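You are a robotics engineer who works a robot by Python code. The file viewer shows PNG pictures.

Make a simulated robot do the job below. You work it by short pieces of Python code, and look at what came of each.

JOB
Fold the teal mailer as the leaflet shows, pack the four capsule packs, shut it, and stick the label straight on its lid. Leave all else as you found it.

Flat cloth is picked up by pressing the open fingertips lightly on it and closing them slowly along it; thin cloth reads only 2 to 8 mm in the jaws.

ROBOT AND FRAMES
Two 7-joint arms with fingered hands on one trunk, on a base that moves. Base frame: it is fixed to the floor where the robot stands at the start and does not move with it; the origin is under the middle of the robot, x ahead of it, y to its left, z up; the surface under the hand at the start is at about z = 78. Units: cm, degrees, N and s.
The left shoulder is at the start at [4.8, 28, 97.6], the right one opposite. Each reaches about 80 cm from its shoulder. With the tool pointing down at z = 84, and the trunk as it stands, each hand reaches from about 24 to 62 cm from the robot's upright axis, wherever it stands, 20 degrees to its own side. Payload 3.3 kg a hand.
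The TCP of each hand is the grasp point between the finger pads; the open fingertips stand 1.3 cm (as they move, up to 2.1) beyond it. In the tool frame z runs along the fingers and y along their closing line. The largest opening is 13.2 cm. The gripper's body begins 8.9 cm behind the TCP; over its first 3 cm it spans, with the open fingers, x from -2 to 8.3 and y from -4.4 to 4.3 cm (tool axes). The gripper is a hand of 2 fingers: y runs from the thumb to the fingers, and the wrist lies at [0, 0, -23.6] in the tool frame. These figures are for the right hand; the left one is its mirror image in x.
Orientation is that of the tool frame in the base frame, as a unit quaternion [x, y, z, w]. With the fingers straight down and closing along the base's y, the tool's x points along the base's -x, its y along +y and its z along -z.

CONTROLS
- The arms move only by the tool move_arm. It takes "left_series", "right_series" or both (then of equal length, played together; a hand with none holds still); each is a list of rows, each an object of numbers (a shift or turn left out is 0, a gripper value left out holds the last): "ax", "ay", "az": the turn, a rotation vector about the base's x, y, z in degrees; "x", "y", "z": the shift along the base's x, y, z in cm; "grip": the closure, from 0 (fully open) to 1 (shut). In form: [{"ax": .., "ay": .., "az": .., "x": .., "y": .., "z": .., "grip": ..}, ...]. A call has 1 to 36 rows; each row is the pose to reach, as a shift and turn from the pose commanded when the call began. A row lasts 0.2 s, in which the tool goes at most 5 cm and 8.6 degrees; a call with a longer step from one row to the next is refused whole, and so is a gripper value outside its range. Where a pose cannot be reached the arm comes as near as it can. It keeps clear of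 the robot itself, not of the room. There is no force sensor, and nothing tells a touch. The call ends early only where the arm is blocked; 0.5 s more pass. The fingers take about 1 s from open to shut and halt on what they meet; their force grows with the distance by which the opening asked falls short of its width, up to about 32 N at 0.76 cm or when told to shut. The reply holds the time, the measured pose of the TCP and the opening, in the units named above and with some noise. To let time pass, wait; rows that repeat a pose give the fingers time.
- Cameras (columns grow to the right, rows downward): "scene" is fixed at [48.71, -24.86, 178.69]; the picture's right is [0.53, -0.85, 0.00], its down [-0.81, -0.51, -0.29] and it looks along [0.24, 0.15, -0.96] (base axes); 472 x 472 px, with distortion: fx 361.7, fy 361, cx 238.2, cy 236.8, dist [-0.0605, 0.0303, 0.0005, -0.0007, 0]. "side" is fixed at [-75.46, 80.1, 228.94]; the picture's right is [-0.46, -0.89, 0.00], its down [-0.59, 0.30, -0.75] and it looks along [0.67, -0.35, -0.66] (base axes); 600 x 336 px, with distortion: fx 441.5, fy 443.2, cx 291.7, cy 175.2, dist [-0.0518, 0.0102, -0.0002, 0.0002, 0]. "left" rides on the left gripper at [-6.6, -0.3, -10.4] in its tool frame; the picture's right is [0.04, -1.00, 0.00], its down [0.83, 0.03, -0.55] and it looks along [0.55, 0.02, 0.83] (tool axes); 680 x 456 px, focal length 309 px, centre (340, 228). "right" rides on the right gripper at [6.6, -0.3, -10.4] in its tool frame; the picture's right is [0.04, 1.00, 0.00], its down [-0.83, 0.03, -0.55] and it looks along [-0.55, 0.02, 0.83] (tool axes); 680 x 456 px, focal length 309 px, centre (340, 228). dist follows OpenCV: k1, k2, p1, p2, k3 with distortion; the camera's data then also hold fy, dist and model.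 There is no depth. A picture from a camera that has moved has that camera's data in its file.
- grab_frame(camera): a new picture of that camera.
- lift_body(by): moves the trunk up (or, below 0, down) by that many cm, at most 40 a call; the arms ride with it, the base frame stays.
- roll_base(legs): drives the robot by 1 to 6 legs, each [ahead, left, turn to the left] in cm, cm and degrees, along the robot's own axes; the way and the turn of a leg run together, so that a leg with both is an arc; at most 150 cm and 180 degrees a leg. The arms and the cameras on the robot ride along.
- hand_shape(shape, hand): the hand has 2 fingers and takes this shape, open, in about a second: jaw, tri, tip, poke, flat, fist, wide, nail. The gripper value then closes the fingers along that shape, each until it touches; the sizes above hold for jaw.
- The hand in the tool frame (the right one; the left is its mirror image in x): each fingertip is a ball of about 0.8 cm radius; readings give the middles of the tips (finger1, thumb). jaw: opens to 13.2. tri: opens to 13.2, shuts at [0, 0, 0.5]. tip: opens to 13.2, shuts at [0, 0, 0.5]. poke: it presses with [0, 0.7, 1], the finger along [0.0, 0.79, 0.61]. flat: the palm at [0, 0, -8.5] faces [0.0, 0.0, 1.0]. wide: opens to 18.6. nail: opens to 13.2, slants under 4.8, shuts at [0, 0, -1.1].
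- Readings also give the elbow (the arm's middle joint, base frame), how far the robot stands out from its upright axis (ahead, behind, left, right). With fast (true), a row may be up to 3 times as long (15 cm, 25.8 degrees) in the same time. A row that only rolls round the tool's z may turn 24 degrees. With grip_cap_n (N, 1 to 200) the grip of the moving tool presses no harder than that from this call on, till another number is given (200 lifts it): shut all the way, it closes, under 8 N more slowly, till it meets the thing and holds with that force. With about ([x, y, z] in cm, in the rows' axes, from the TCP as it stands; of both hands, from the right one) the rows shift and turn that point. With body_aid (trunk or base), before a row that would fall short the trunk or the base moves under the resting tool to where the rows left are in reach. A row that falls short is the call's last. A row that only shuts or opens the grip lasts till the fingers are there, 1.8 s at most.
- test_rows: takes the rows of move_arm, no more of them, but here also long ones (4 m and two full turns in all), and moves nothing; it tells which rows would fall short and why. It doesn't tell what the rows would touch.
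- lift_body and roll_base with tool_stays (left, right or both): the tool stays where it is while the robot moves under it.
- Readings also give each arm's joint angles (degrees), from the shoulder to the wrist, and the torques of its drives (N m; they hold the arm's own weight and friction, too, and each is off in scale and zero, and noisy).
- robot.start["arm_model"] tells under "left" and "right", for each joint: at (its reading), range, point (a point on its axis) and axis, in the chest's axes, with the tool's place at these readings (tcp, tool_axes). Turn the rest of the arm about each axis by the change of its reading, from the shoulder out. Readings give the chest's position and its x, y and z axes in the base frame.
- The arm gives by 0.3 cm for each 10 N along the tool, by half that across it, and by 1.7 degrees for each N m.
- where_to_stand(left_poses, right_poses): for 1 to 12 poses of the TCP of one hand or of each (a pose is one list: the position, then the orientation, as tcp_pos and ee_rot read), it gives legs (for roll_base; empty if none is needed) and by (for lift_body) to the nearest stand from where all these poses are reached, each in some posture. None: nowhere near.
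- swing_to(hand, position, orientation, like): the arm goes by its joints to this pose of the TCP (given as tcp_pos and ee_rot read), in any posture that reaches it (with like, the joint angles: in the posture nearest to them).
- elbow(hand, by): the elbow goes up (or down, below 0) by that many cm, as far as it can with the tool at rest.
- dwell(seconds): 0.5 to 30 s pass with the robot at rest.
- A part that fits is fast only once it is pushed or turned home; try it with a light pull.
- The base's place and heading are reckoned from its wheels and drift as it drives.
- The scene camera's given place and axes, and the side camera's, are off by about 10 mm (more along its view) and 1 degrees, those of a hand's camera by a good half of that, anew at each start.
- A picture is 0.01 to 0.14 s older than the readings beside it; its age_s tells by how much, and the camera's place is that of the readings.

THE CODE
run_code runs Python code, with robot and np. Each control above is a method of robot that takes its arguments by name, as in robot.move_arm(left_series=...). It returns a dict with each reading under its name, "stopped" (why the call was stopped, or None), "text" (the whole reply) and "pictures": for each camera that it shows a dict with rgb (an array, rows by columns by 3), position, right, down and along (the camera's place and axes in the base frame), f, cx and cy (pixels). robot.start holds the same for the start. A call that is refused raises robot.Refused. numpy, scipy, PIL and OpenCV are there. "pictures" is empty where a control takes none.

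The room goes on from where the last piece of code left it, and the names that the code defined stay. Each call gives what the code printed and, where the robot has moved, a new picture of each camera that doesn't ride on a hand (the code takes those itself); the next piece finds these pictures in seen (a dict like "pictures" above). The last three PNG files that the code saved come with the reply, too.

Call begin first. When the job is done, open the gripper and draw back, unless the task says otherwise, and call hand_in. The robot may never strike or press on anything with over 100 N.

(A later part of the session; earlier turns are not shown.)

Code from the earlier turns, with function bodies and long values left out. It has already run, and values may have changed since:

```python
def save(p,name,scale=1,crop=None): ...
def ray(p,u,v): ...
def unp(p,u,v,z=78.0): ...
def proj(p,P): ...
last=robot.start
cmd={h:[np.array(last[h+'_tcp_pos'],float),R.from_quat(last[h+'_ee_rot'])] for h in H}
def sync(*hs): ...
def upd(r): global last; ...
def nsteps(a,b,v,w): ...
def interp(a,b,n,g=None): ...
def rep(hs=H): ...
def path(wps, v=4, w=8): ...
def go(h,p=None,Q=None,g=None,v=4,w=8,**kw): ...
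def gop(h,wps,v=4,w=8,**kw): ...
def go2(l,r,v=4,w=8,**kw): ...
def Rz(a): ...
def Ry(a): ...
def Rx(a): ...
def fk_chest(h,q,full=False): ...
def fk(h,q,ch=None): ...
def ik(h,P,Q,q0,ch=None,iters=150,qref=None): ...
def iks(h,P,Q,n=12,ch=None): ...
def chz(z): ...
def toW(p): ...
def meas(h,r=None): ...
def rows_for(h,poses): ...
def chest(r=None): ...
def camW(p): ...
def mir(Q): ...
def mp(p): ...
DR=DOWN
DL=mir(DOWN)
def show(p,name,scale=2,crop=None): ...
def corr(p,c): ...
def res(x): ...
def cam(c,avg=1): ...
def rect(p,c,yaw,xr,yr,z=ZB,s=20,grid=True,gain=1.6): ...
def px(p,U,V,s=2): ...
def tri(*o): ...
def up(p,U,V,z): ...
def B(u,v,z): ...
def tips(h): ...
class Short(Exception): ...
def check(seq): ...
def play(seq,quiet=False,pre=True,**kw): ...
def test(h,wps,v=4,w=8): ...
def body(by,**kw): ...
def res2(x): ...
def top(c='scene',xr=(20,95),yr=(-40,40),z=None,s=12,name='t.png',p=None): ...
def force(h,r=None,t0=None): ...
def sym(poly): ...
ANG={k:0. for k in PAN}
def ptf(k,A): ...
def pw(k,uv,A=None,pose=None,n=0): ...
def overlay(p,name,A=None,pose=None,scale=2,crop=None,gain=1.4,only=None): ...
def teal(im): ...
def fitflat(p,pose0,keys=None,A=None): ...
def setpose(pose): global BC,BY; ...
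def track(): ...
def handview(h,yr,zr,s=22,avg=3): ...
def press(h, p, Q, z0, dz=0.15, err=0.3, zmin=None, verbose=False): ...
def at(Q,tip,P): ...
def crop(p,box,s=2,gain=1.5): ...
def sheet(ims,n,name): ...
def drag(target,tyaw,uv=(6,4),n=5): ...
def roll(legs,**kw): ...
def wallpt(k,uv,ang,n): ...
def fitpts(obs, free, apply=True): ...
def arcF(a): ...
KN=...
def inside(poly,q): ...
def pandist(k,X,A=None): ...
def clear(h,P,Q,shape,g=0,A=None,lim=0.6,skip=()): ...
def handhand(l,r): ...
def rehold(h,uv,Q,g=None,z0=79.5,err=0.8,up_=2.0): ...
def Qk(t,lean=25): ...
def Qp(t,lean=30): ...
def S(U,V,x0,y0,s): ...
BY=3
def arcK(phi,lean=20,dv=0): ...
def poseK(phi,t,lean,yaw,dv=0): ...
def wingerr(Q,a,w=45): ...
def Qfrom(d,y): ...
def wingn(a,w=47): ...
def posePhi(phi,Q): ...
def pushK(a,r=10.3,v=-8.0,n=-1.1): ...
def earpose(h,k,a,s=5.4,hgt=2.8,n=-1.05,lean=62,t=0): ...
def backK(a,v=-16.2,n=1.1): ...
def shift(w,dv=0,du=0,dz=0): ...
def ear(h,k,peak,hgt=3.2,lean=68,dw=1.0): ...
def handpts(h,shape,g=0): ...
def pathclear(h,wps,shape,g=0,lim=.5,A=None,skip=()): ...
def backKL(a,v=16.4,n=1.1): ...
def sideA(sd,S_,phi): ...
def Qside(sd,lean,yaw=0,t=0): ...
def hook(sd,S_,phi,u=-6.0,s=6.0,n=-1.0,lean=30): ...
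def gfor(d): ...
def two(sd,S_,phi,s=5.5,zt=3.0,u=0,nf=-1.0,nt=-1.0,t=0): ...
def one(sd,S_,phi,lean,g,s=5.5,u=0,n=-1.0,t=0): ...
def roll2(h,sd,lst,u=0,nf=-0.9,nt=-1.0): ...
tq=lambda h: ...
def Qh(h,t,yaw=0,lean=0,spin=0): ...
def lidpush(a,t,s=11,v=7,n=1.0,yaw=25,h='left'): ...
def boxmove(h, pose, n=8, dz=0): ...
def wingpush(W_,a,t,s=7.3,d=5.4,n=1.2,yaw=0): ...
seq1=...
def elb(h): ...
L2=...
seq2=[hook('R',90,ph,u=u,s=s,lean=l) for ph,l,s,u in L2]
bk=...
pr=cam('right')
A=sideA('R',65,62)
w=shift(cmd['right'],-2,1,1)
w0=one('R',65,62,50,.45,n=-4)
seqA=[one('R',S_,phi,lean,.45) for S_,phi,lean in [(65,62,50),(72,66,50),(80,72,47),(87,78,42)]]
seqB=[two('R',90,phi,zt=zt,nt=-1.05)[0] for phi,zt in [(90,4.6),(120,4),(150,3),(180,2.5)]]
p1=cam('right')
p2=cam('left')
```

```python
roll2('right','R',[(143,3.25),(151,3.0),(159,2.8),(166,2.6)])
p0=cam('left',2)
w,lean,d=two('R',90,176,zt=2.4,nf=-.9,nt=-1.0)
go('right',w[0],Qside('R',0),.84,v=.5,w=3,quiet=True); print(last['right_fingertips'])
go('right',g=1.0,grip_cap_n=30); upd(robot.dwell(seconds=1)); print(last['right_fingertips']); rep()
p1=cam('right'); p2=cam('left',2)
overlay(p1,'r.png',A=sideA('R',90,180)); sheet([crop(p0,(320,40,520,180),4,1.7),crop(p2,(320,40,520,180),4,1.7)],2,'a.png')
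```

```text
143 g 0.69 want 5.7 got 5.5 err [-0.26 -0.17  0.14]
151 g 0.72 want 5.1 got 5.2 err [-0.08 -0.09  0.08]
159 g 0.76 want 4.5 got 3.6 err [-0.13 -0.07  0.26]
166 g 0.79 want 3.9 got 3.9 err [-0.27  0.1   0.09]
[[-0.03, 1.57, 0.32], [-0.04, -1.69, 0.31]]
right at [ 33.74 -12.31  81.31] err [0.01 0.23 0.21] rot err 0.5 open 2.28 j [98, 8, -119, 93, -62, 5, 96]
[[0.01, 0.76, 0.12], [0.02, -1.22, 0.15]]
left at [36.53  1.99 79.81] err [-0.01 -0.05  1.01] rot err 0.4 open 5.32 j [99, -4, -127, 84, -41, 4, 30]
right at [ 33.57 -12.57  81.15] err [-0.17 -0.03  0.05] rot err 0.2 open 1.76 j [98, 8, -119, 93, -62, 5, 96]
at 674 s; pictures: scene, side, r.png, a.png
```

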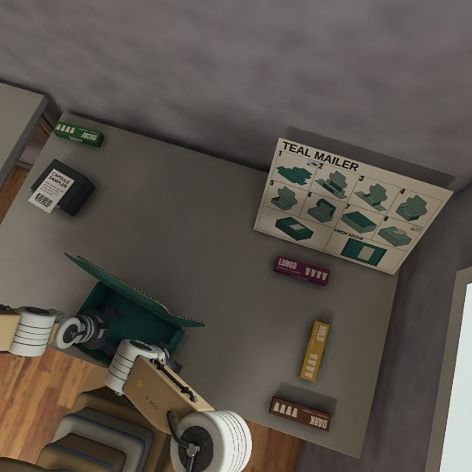

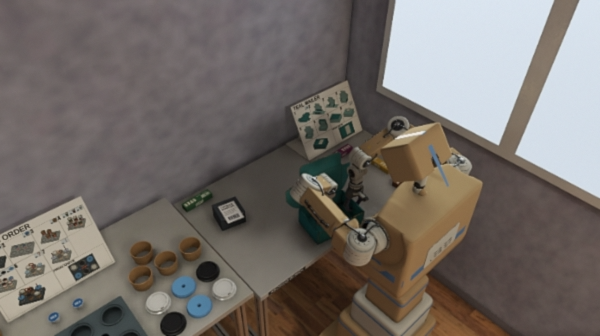

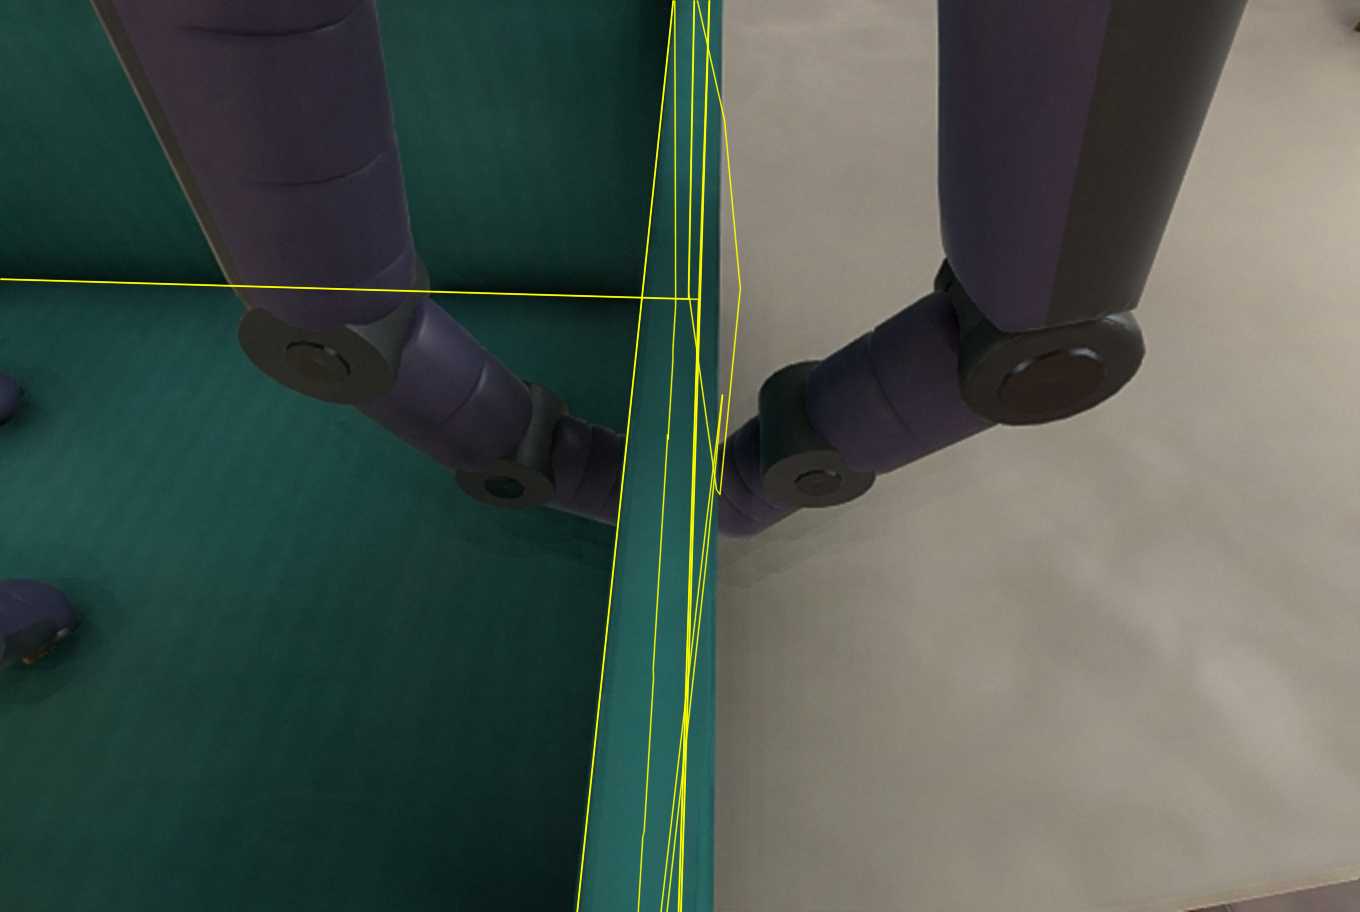

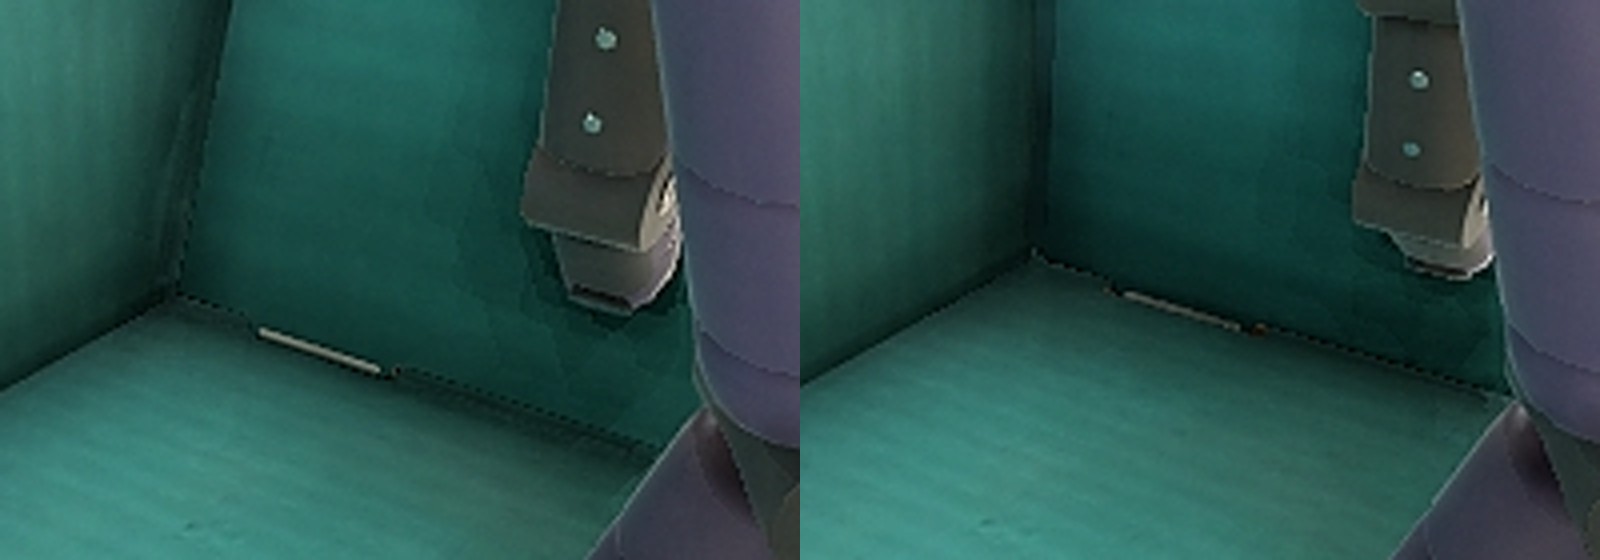

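```python
go('right',g=.7,quiet=True); upd(robot.dwell(seconds=.5))
p3=cam('left',2)
ANG.update(SR=90,PR=90,IR=90,eFR=90,eKR=90)
go('right',cmd['right'][0]+[0,0,10],v=2,quiet=True)
go('left',cmd['left'][0]+[0,0,3],v=1.5,quiet=True)
gop('left',[(cmd['left'][0]+[0,0,10],None,None),((33,24,98),mir(Rx(15)*DR),None)],v=3,quiet=True)
Qv=Rz(BY)*Rz(80)*Ry(-10)*DR
w=(B(0,-1,84),Qv,.2); print(pathclear('right',[(B(0,-3,92),Qv),w],'jaw',.7,lim=1))
gop('right',[(B(0,-3,92),Qv,None),(w[0],Qv,None)],v=3,quiet=True)
pr=cam('right',2); show(pr,'r.png'); overlay(pr,'r2.png')
sheet([crop(p2,(320,40,520,180),4,1.7),crop(p3,(320,40,520,180),4,1.7)],2,'a.png')
```

```text
{}
at 686 s; pictures: scene, side, r.png, r2.png, a.png
```

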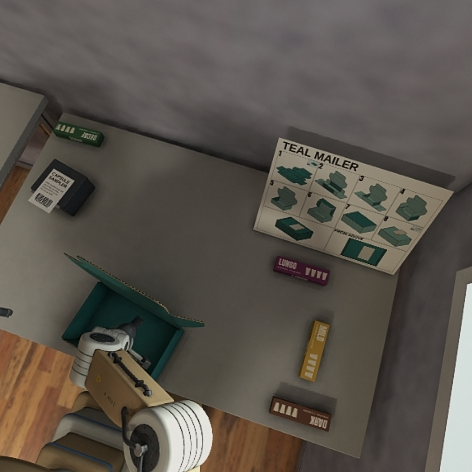

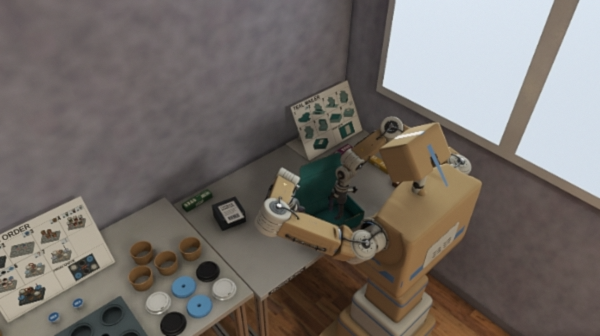

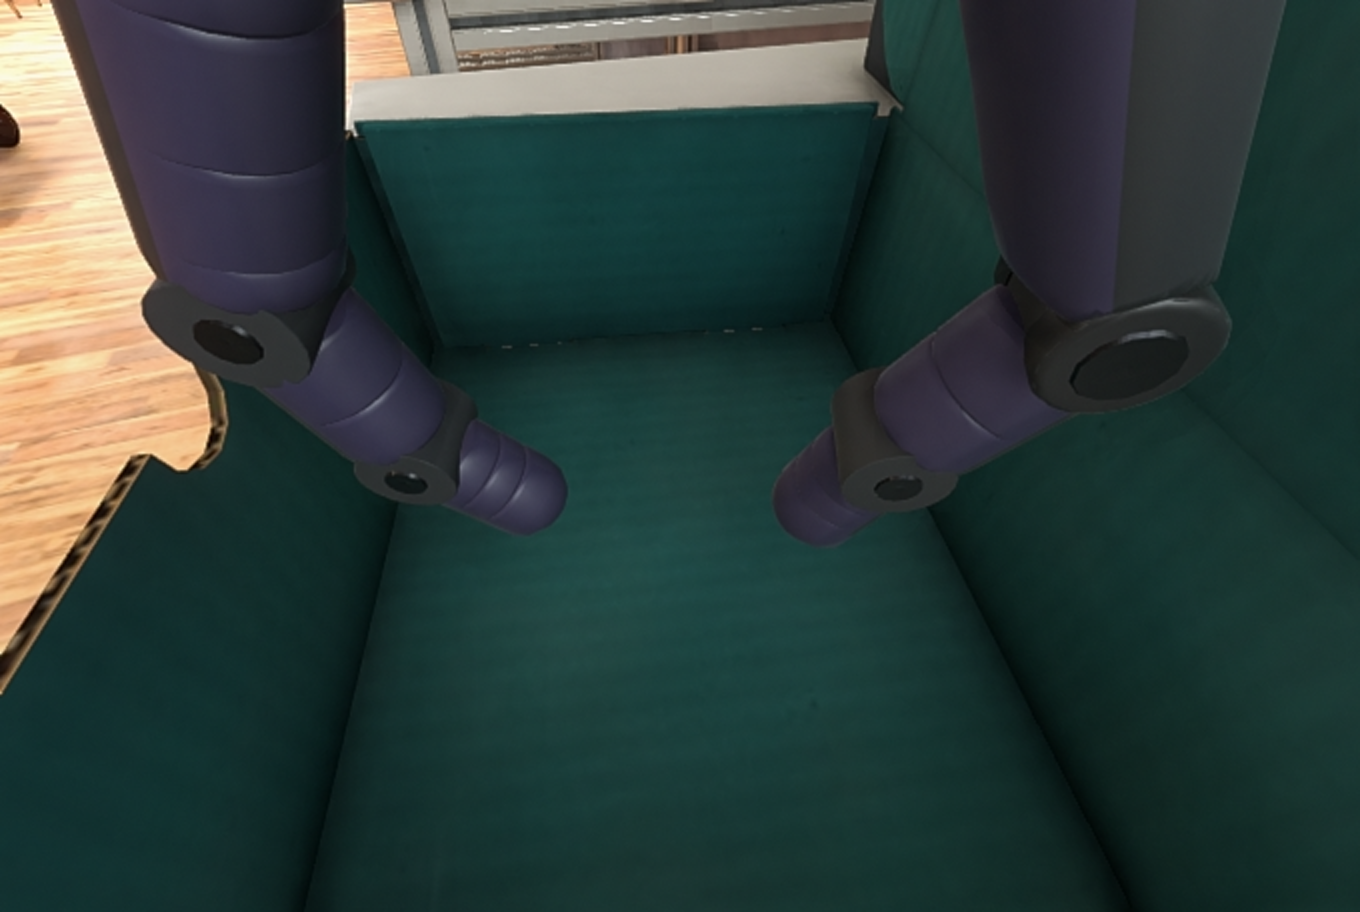

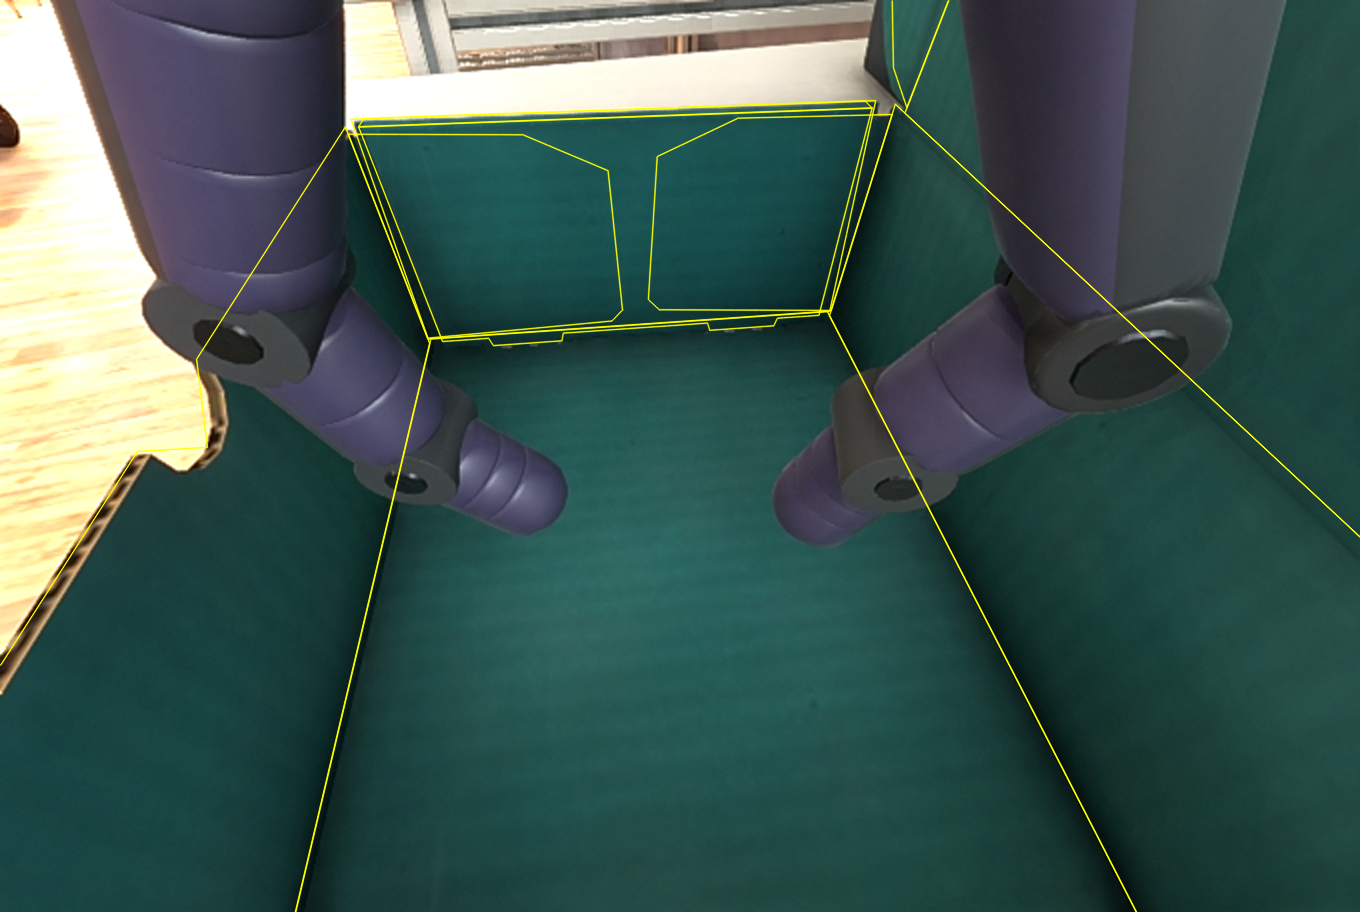

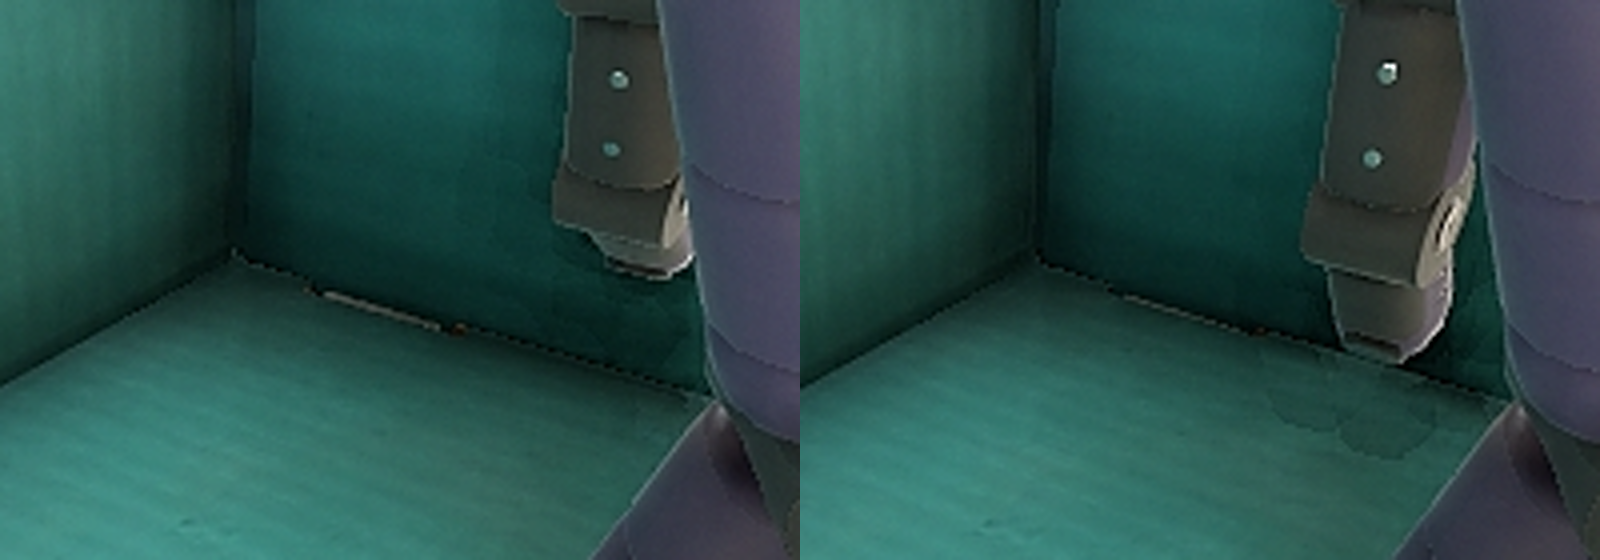

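```python
gop('right',[(B(0,-3,93),Qv,None),(B(0,-12.1,92),Qside('R',0),None)],v=3,quiet=True)
go('left',B(0,12.1,92),Qside('L',0),.7,v=3,quiet=True)
go2([(B(0,12.1,82.3),None,None)],[(B(0,-12.1,82.3),None,None)],v=2,quiet=True)
go2([(None,None,1)],[(None,None,1)],grip_cap_n=12); upd(robot.dwell(seconds=.5))
tgt=(38.0,0.0,0.0)
go2(boxmove('left',tgt,n=5),boxmove('right',tgt,n=5),v=1,w=3)
setpose(tgt)
go2([(None,None,.7)],[(None,None,.7)],quiet=True)
go2([(B(0,12.1,92),None,None)],[(B(0,-12.1,92),None,None)],v=2,quiet=True)
pl=cam('left'); pr=cam('right'); overlay(pl,'l.png'); overlay(pr,'r.png')
r=robot.start; print({k:last[k] for k in last if 'stand' in k or 'chest' in k or 'base' in k or 'out' in k})
```

```text
left at [38.36 10.91 82.35] err [ 0.09 -0.06  0.05] rot err 0.1 open 0.79 j [102, 0, -125, 78, -57, 16, 69]
right at [ 33.9  -12.92  82.5 ] err [ 0.22 -0.13  0.2 ] rot err 0.3 open 0.56 j [100, 9, -117, 94, -64, 6, 96]
left at [38.03 12.11 82.26] err [ 0.03  0.01 -0.04] rot err 0.3 open 0.76 j [101, 3, -123, 80, -60, 14, 78]
right at [ 37.93 -12.17  82.48] err [-0.07 -0.07  0.18] rot err 0.1 open 0.59 j [100, 4, -120, 81, -62, 13, 77]
{"left joints allow a turn about the tool's z of": [270.0, -100.0], "right joints allow a turn about the tool's z of": [100.0, -270.0], 'stands out': [46.5, 30.5, 35.0, 35.4], 'chest position': [-1.26, -7.97, 118.94], 'chest axes': [[0.9665, 0.2546, -0.0309], [-0.2548, 0.967, 0.0], [0.0299, 0.0079, 0.9995]]}
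at 701 s; pictures: scene, side, l.png, r.png
```

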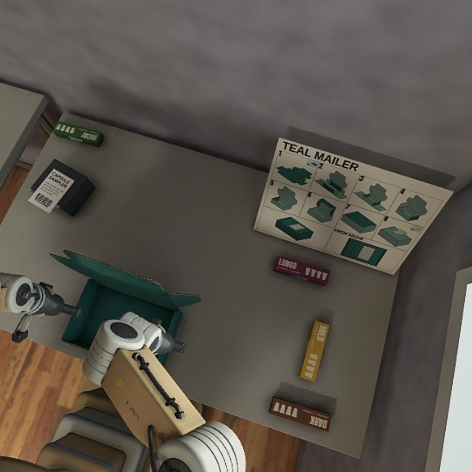

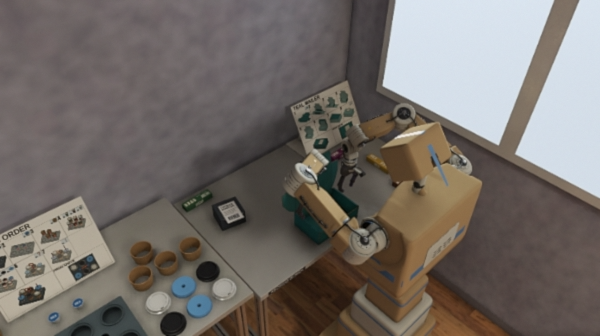

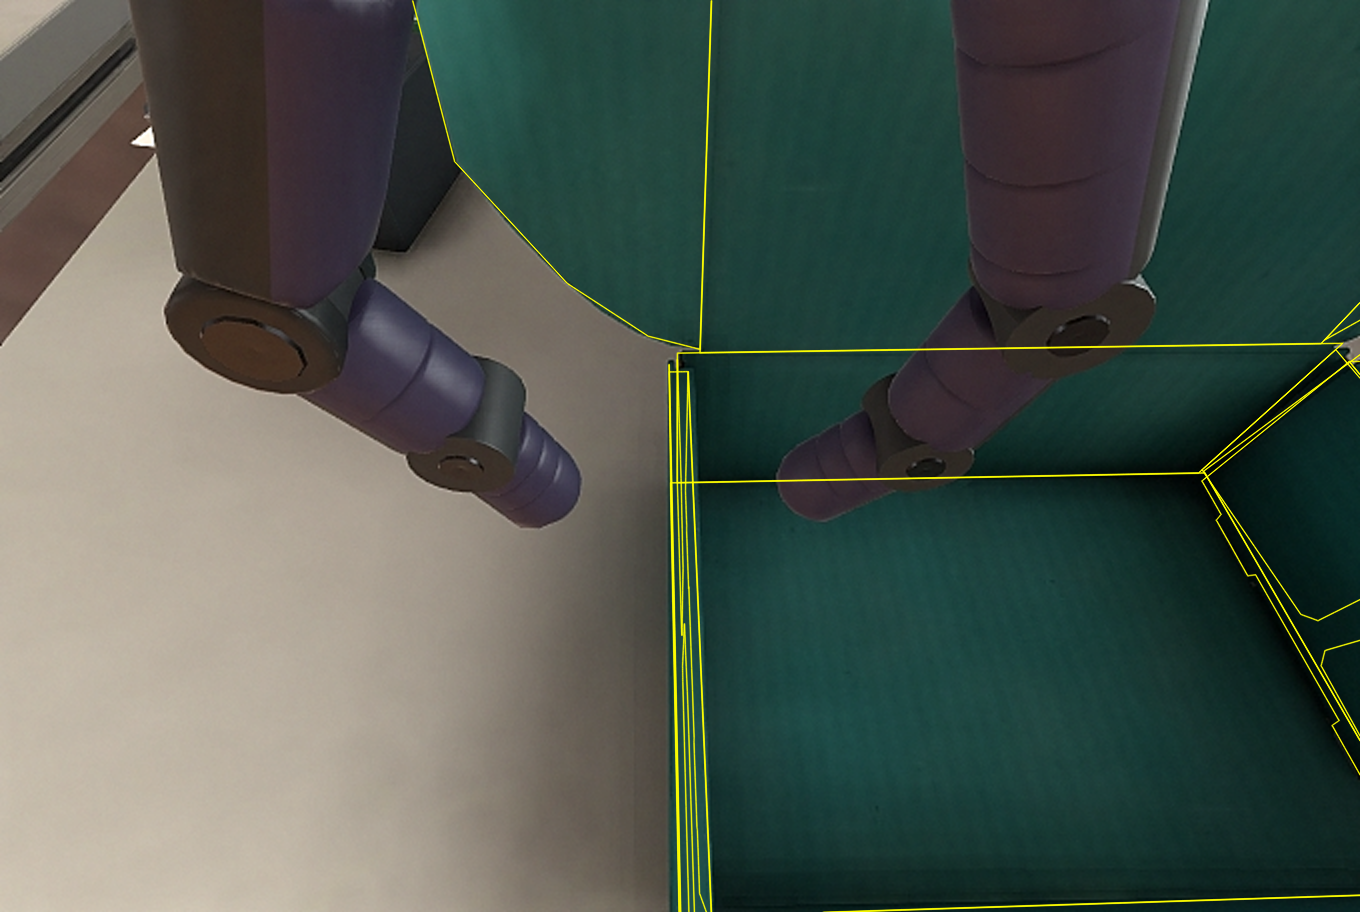

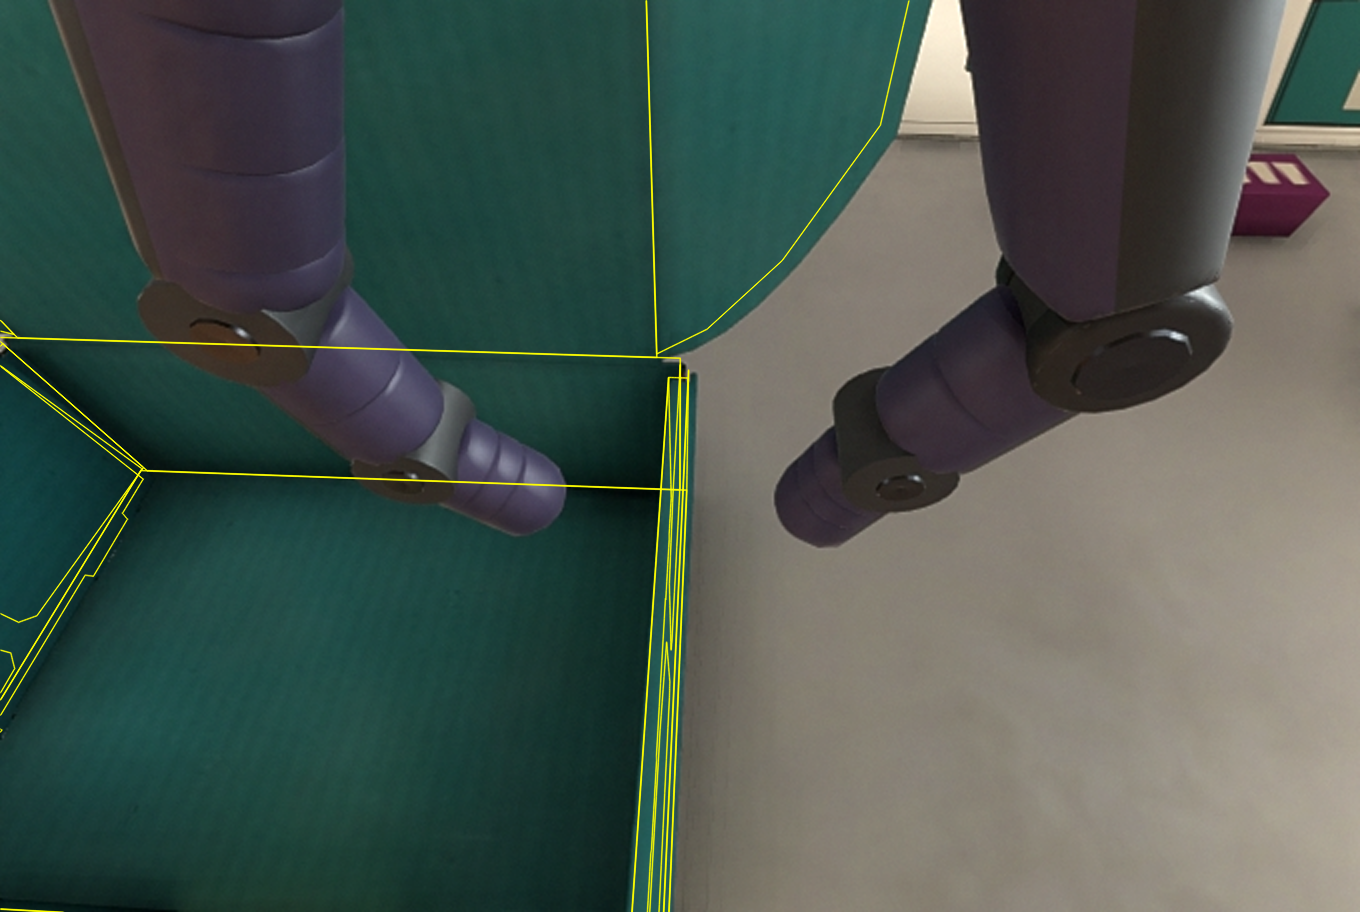

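```python
setpose((38,-0.12,0))
go2([((32,26,98),mir(Rx(15)*DR),None)],[((32,-26,98),Rx(15)*DR,None)],v=3,quiet=True)
go('right',(31,-47,97),Ry(-5)*DR,0,v=3); print(elb('right'))
pr=cam('right',2); show(pr,'r.png')
ps=cam('scene',3)
save(np.hstack([rect(pr,(0,0),0,(24,74),(-62,-28),80.8,18),rect(ps,(0,0),0,(24,74),(-62,-28),80.8,18)]),'t.png')
```

```text
right at [ 30.95 -47.2   96.99] err [-0.05 -0.2  -0.01] rot err 0.3 open 13.09 j [138, 67, -131, 106, -84, 14, 34]
[  8.8 -53.8 127.4]
at 705 s; pictures: scene, side, r.png, t.png
```

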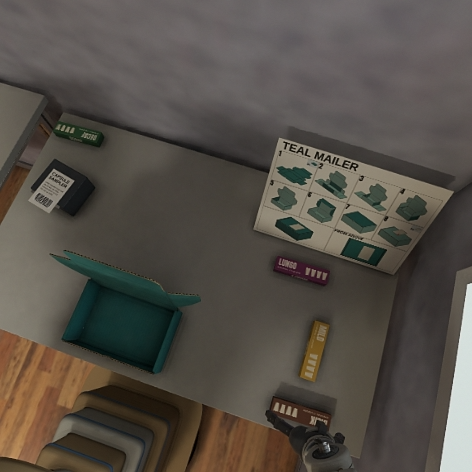

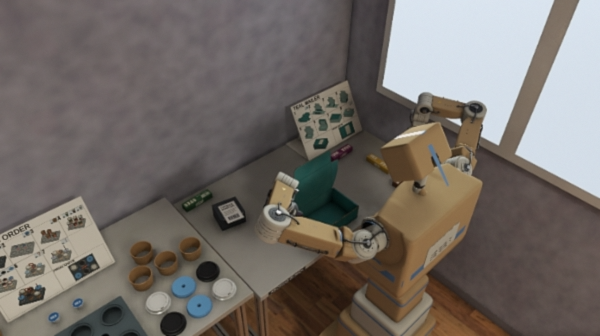

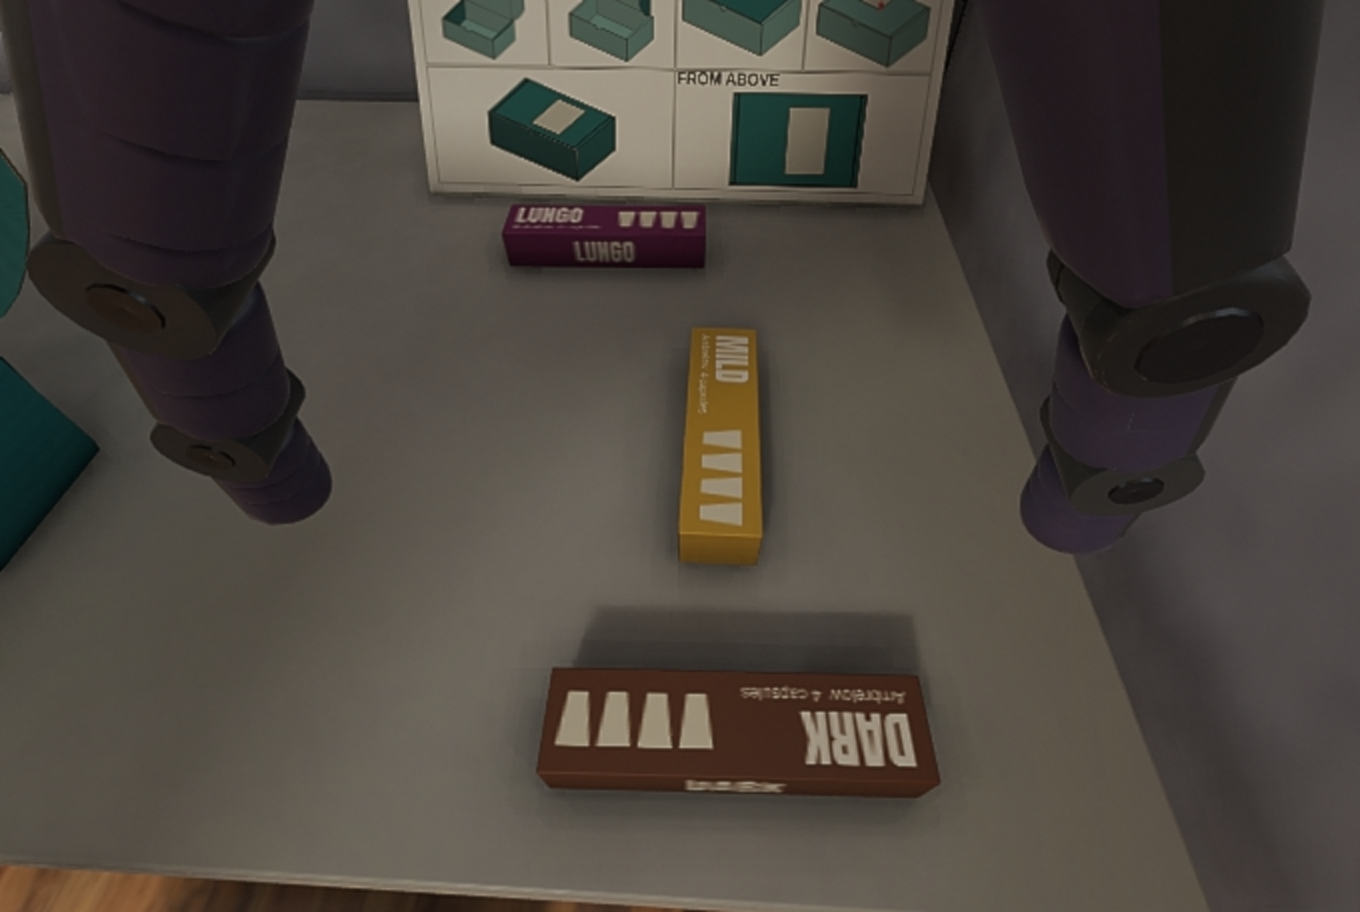

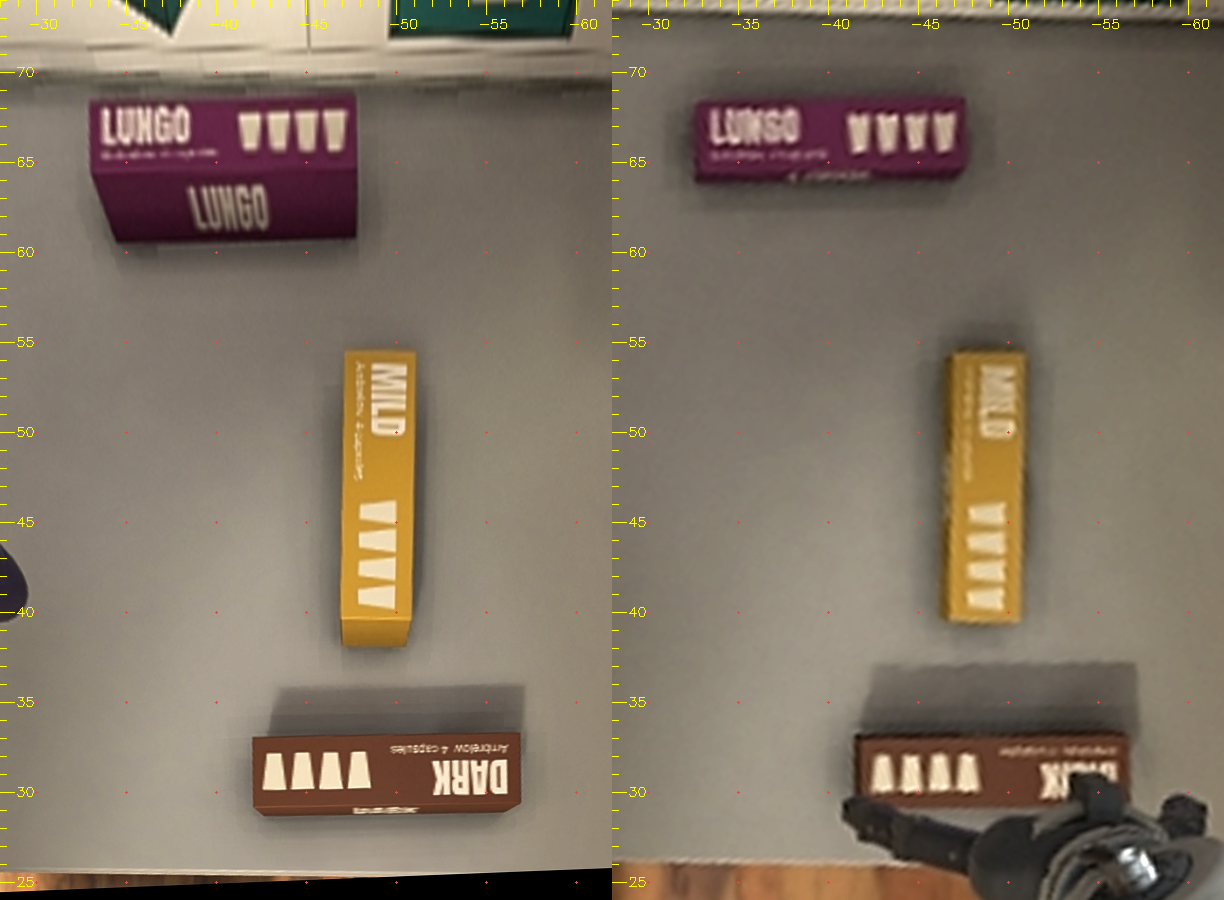

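```python
upd(robot.hand_shape(shape='wide',hand='right'))
print(last['right_fingertips'],last['right_opening']); ims=[crop(cam('right'),(0,0,680,456),1,1.5)]
for g in (.06,.12,.18,.24):
    go('right',g=g,quiet=True); upd(robot.dwell(seconds=.5)); print(g,last['right_fingertips'],last['right_opening'])
    if g in(.12,.24): ims.append(crop(cam('right'),(0,0,680,456),1,1.5))
sheet(ims,2,'a.png')
```

```text
[[-0.01, 10.11, -1.23], [0.01, -10.08, -1.43]] 18.45
0.06 [[0.02, 9.53, -0.82], [0.03, -9.62, -0.98]] 17.31
0.12 [[-0.01, 8.89, -0.51], [-0.06, -8.99, -0.58]] 16.45
0.18 [[0.04, 8.37, -0.1], [0.07, -8.42, -0.08]] 15.08
0.24 [[0.07, 7.94, 0.2], [-0.03, -8.04, 0.15]] 13.91
at 712 s; pictures: scene, side, a.png
```

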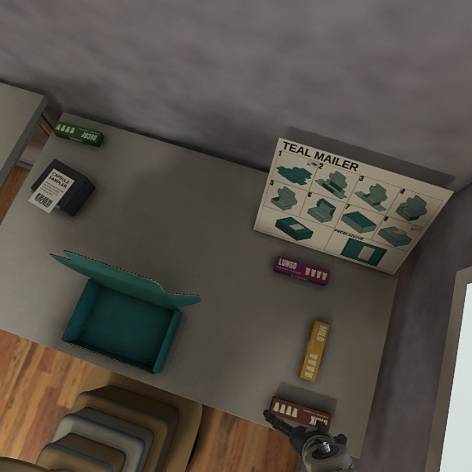

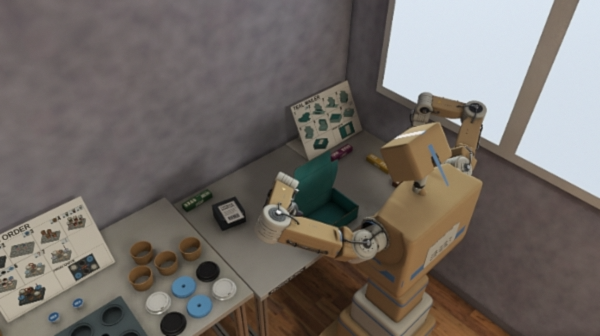

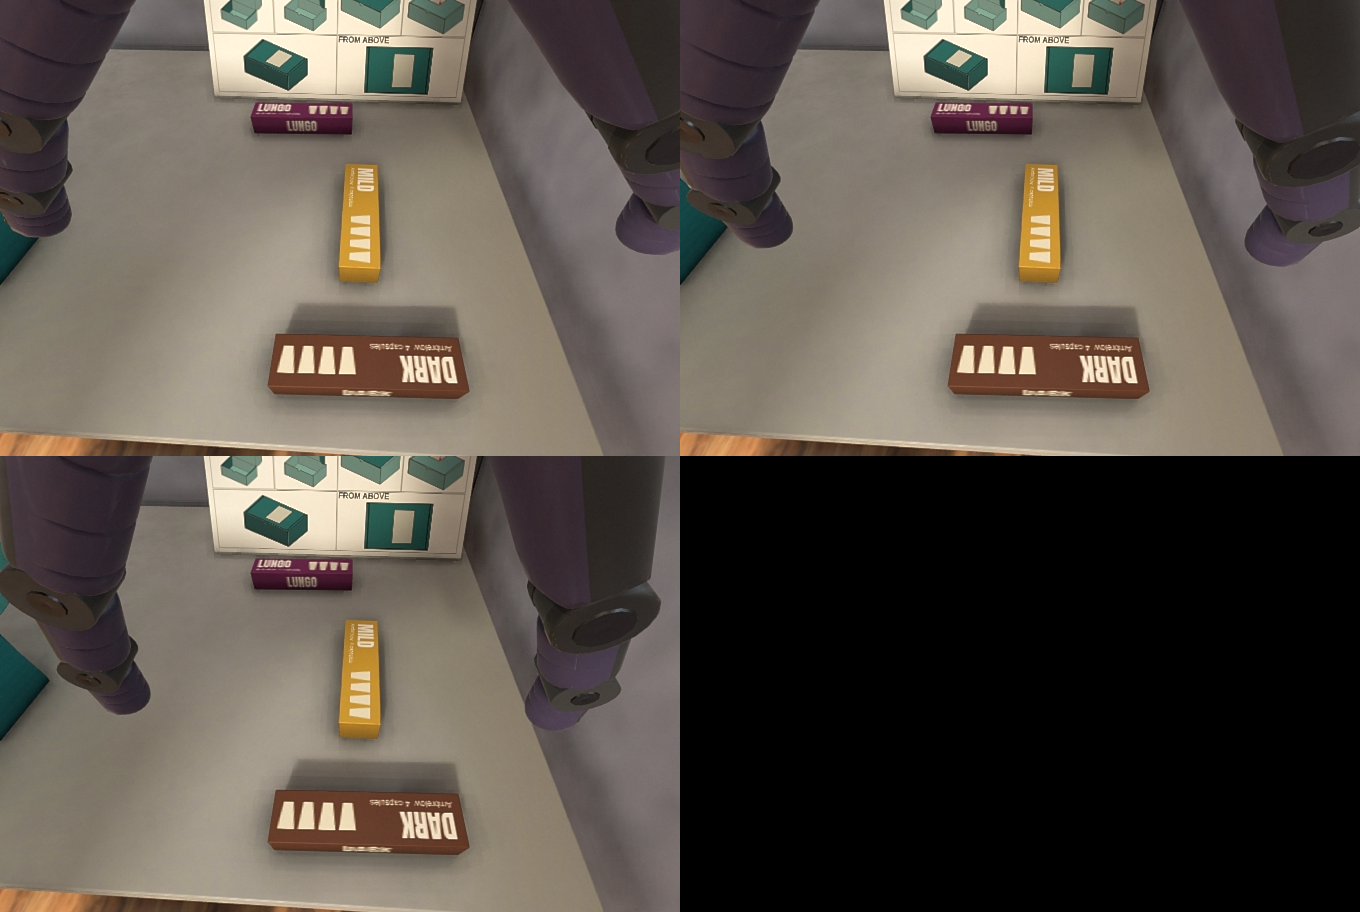

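```python
print(KN['jaw',0])
KN['wide']=[[(-8.6,-4.9),(-9.3,-2.4),(-8.95,-.55)],[(8.6,-4.9),(9.3,-2.4),(8.95,-.55)]]
go('right',g=.03,quiet=True)
for t in (0,8,15,22):
    Q=Rz(BY)*Ry(-t)*DR
    for u,z in((5.3,79.9),(1.2,79.9),(5.3,82.7)):
        P=B(u,0,z); print(t,u,z,clear('right',P,Q,'wide',lim=1.2), check(path({'right':[((31,-30,97),Q,None),(B(u-2,0,93),Q,None),(P,Q,None)]},4,8))[0])
```

```text
[[(-6.1, -4.9), (-7.4, -1.6), (-7.45, 0.45)], [(6, -5), (7.2, -1.6), (7.35, 0.5)]]
0 5.3 79.9 {'lid:wrist2': 1.0, 'lid:sens': 0.0, 'T:wrist2': 0.8, 'IL:f1mid': 1.2, 'IR:thmid': 1.2} False
0 1.2 79.9 {'IL:f1mid': 1.2, 'IR:thmid': 1.2} False
0 5.3 82.7 {'lid:sens': 0.4, 'IL:f1mid': 1.2, 'IR:thmid': 1.2} False
8 5.3 79.9 {'IL:f1mid': 1.2, 'IR:thmid': 1.2} False
8 1.2 79.9 {'IL:f1mid': 1.2, 'IR:thmid': 1.2} False
8 5.3 82.7 {'IL:f1mid': 1.2, 'IR:thmid': 1.2} False
15 5.3 79.9 {'IL:f1mid': 1.2, 'IR:thmid': 1.2} False
15 1.2 79.9 {'F:cam': 1.1, 'IL:f1mid': 1.2, 'IR:thmid': 1.2} True
15 5.3 82.7 {'IL:f1mid': 1.2, 'IR:thmid': 1.2} False
22 5.3 79.9 {'IL:f1mid': 1.2, 'IR:thmid': 1.2} True
22 1.2 79.9 {'F:cam': 0.3, 'IL:f1mid': 1.2, 'IR:thmid': 1.2} True
22 5.3 82.7 {'IL:f1mid': 1.2, 'IR:thmid': 1.2} True
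at 713 s; pictures: scene, side
```

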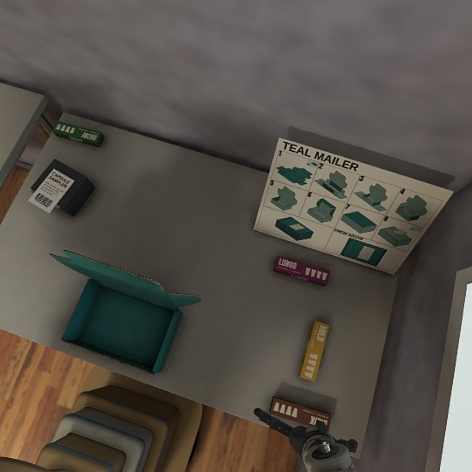

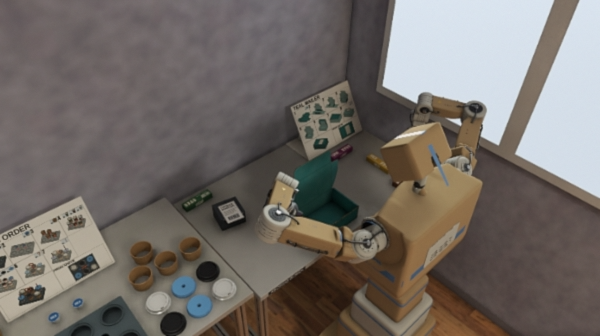

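```python
roll([[4,6,0]]); rep()
def chk(h,wps): 
    ok,t=check(path({h:wps},4,8)); return ok if ok else t[:230]
for t in (10,18):
    Q=Rz(BY)*Ry(-t)*DR
    for u,z in((5.3,79.9),(1.2,79.9),(5.3,82.7)):
        print(t,u,z,chk('right',[((35,-30,95),Q,None),(B(u-2,0,92),Q,None),(B(u,0,z),Q,None)]))
    for nm,(x,y,a) in dict(DARK=(31.2,-49.5,.7),MILD=(47.05,-49,89.2),LUNGO=(66.6,-40.3,.8)).items():
        Q=Rz(a)*Ry(-t)*DR; print(t,nm,chk('right',[((x,y,88),Q,None),((x,y,79.6),Q,None)]))
```

```text
robot [-0.6   6.03] 0.10000000000000142 None
left at [35.82 32.   98.13] err [0. 0. 0.] rot err 0.0 open 4.02 j [126, 49, -118, 115, -65, 25, 69]
right at [ 34.83 -41.15  97.  ] err [0. 0. 0.] rot err 0.0 open 17.85 j [138, 67, -131, 106, -84, 14, 34]
10 5.3 79.9 True
10 1.2 79.9 True
10 5.3 82.7 True
10 DARK True
10 MILD right hand would fall short: row 11, 12, 13, 14, 15 (row 11: joint 3 at its end (1 is at the shoulder); short by 0.8 cm and 4.0 degrees; the last pose is in reach with the trunk moved by -5.0 cm; with body_aid the robot looks for 
10 LUNGO right hand would fall short: row 6, 7, 8, 9, 10, 11, 12 (row 6: joint 3 at its end (1 is at the shoulder); short by 0.6 cm and 0.0 degrees; no clear posture reaches the last pose from here; it does with the base 10.0 cm ahead and 
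18 5.3 79.9 True
18 1.2 79.9 True
18 5.3 82.7 True
18 DARK True
18 MILD right hand would fall short: row 10, 11, 12, 13, 14, 15 (row 10: joint 3 at its end (1 is at the shoulder); short by 0.4 cm and 2.0 degrees; the last pose is in reach with the trunk moved by -10.0 cm; with body_aid the robot looks
18 LUNGO right hand would fall short: row 7, 8, 9, 10, 11, 12 (row 7: joint 3 at its end (1 is at the shoulder); short by 0.4 cm and 0.0 degrees; no clear posture reaches the last pose from here; it does with the base 10.0 cm ahead and 0.0
at 715 s; pictures: scene, side
```

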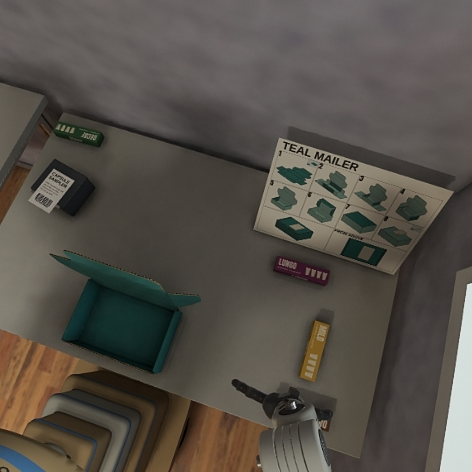

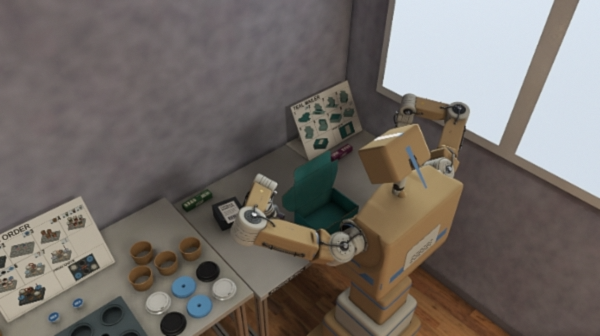

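```python
def pick(h,x,y,a,t,z=79.6,cap=8,up_=7,look=True):
    Q=Rz(a)*Ry(-t)*DR if h=='right' else Rz(a)*Ry(-t)*DL
    gop(h,[((x,y,z+8),Q,.04)],v=3.5,quiet=True); go(h,(x,y,z),v=1.5,quiet=True)
    p0=cam(h)
    go(h,g=1,grip_cap_n=cap,quiet=True); upd(robot.dwell(seconds=.5)); print('open',last[h+'_opening'],last[h+'_fingertips'])
    go(h,(x,y,z+up_),v=1.5); p1=cam(h); print('open',last[h+'_opening'],last[h+'_fingertips'])
    sheet([crop(p0,(0,0,680,456),1,1.5),crop(p1,(0,0,680,456),1,1.5)],2,'a.png'); return p1
p1=pick('right',31.2,-49.5,.7,12)
```

```text
open 15.22 [[0.02, 8.3, -0.11], [0.1, -8.13, -0.02]]
right at [ 31.32 -49.37  86.59] err [ 0.12  0.13 -0.01] rot err 0.2 open 15.19 j [128, 91, -130, 103, -74, -4, 11]
open 15.19 [[0.02, 8.3, -0.11], [0.1, -8.13, -0.02]]
at 722 s; pictures: scene, side, a.png
```

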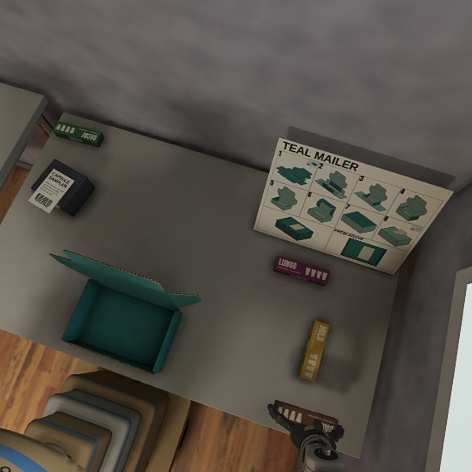

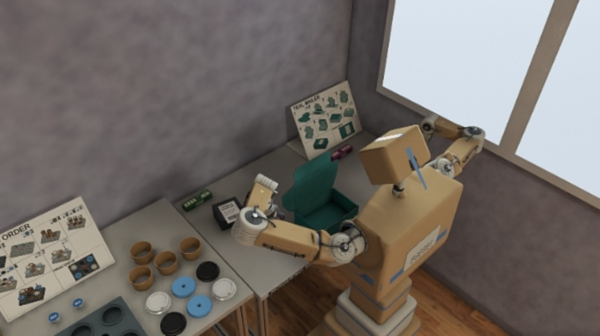

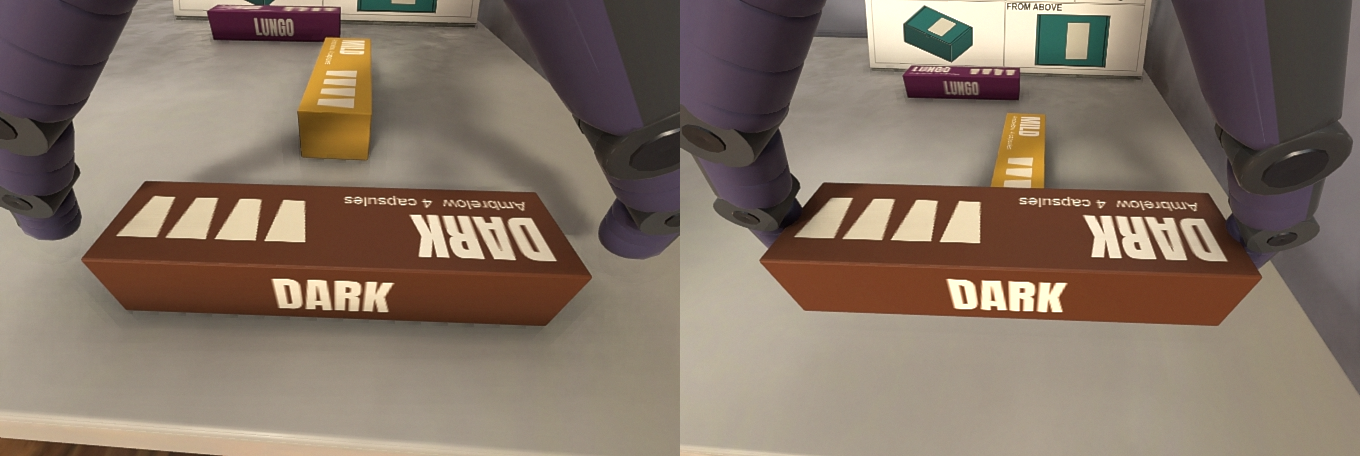

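```python
Qp12=Rz(BY)*Ry(-12)*DR
wps=[((32,-45,91.5),Qp12,None),(B(0,-12,91.5),Qp12,None),(B(2,0,91.5),Qp12,None),(B(4.5,0,86),Qp12,None)]
print(pathclear('right',wps,'wide',lim=1.0)); gop('right',wps,v=3)
pr=cam('right'); overlay(pr,'r.png')
```

```text
{}
right at [42.58  0.24 86.18] err [0.08 0.36 0.18] rot err 0.2 open 15.05 j [104, -3, -115, 86, -65, 2, 90]
at 727 s; pictures: scene, side, r.png
```

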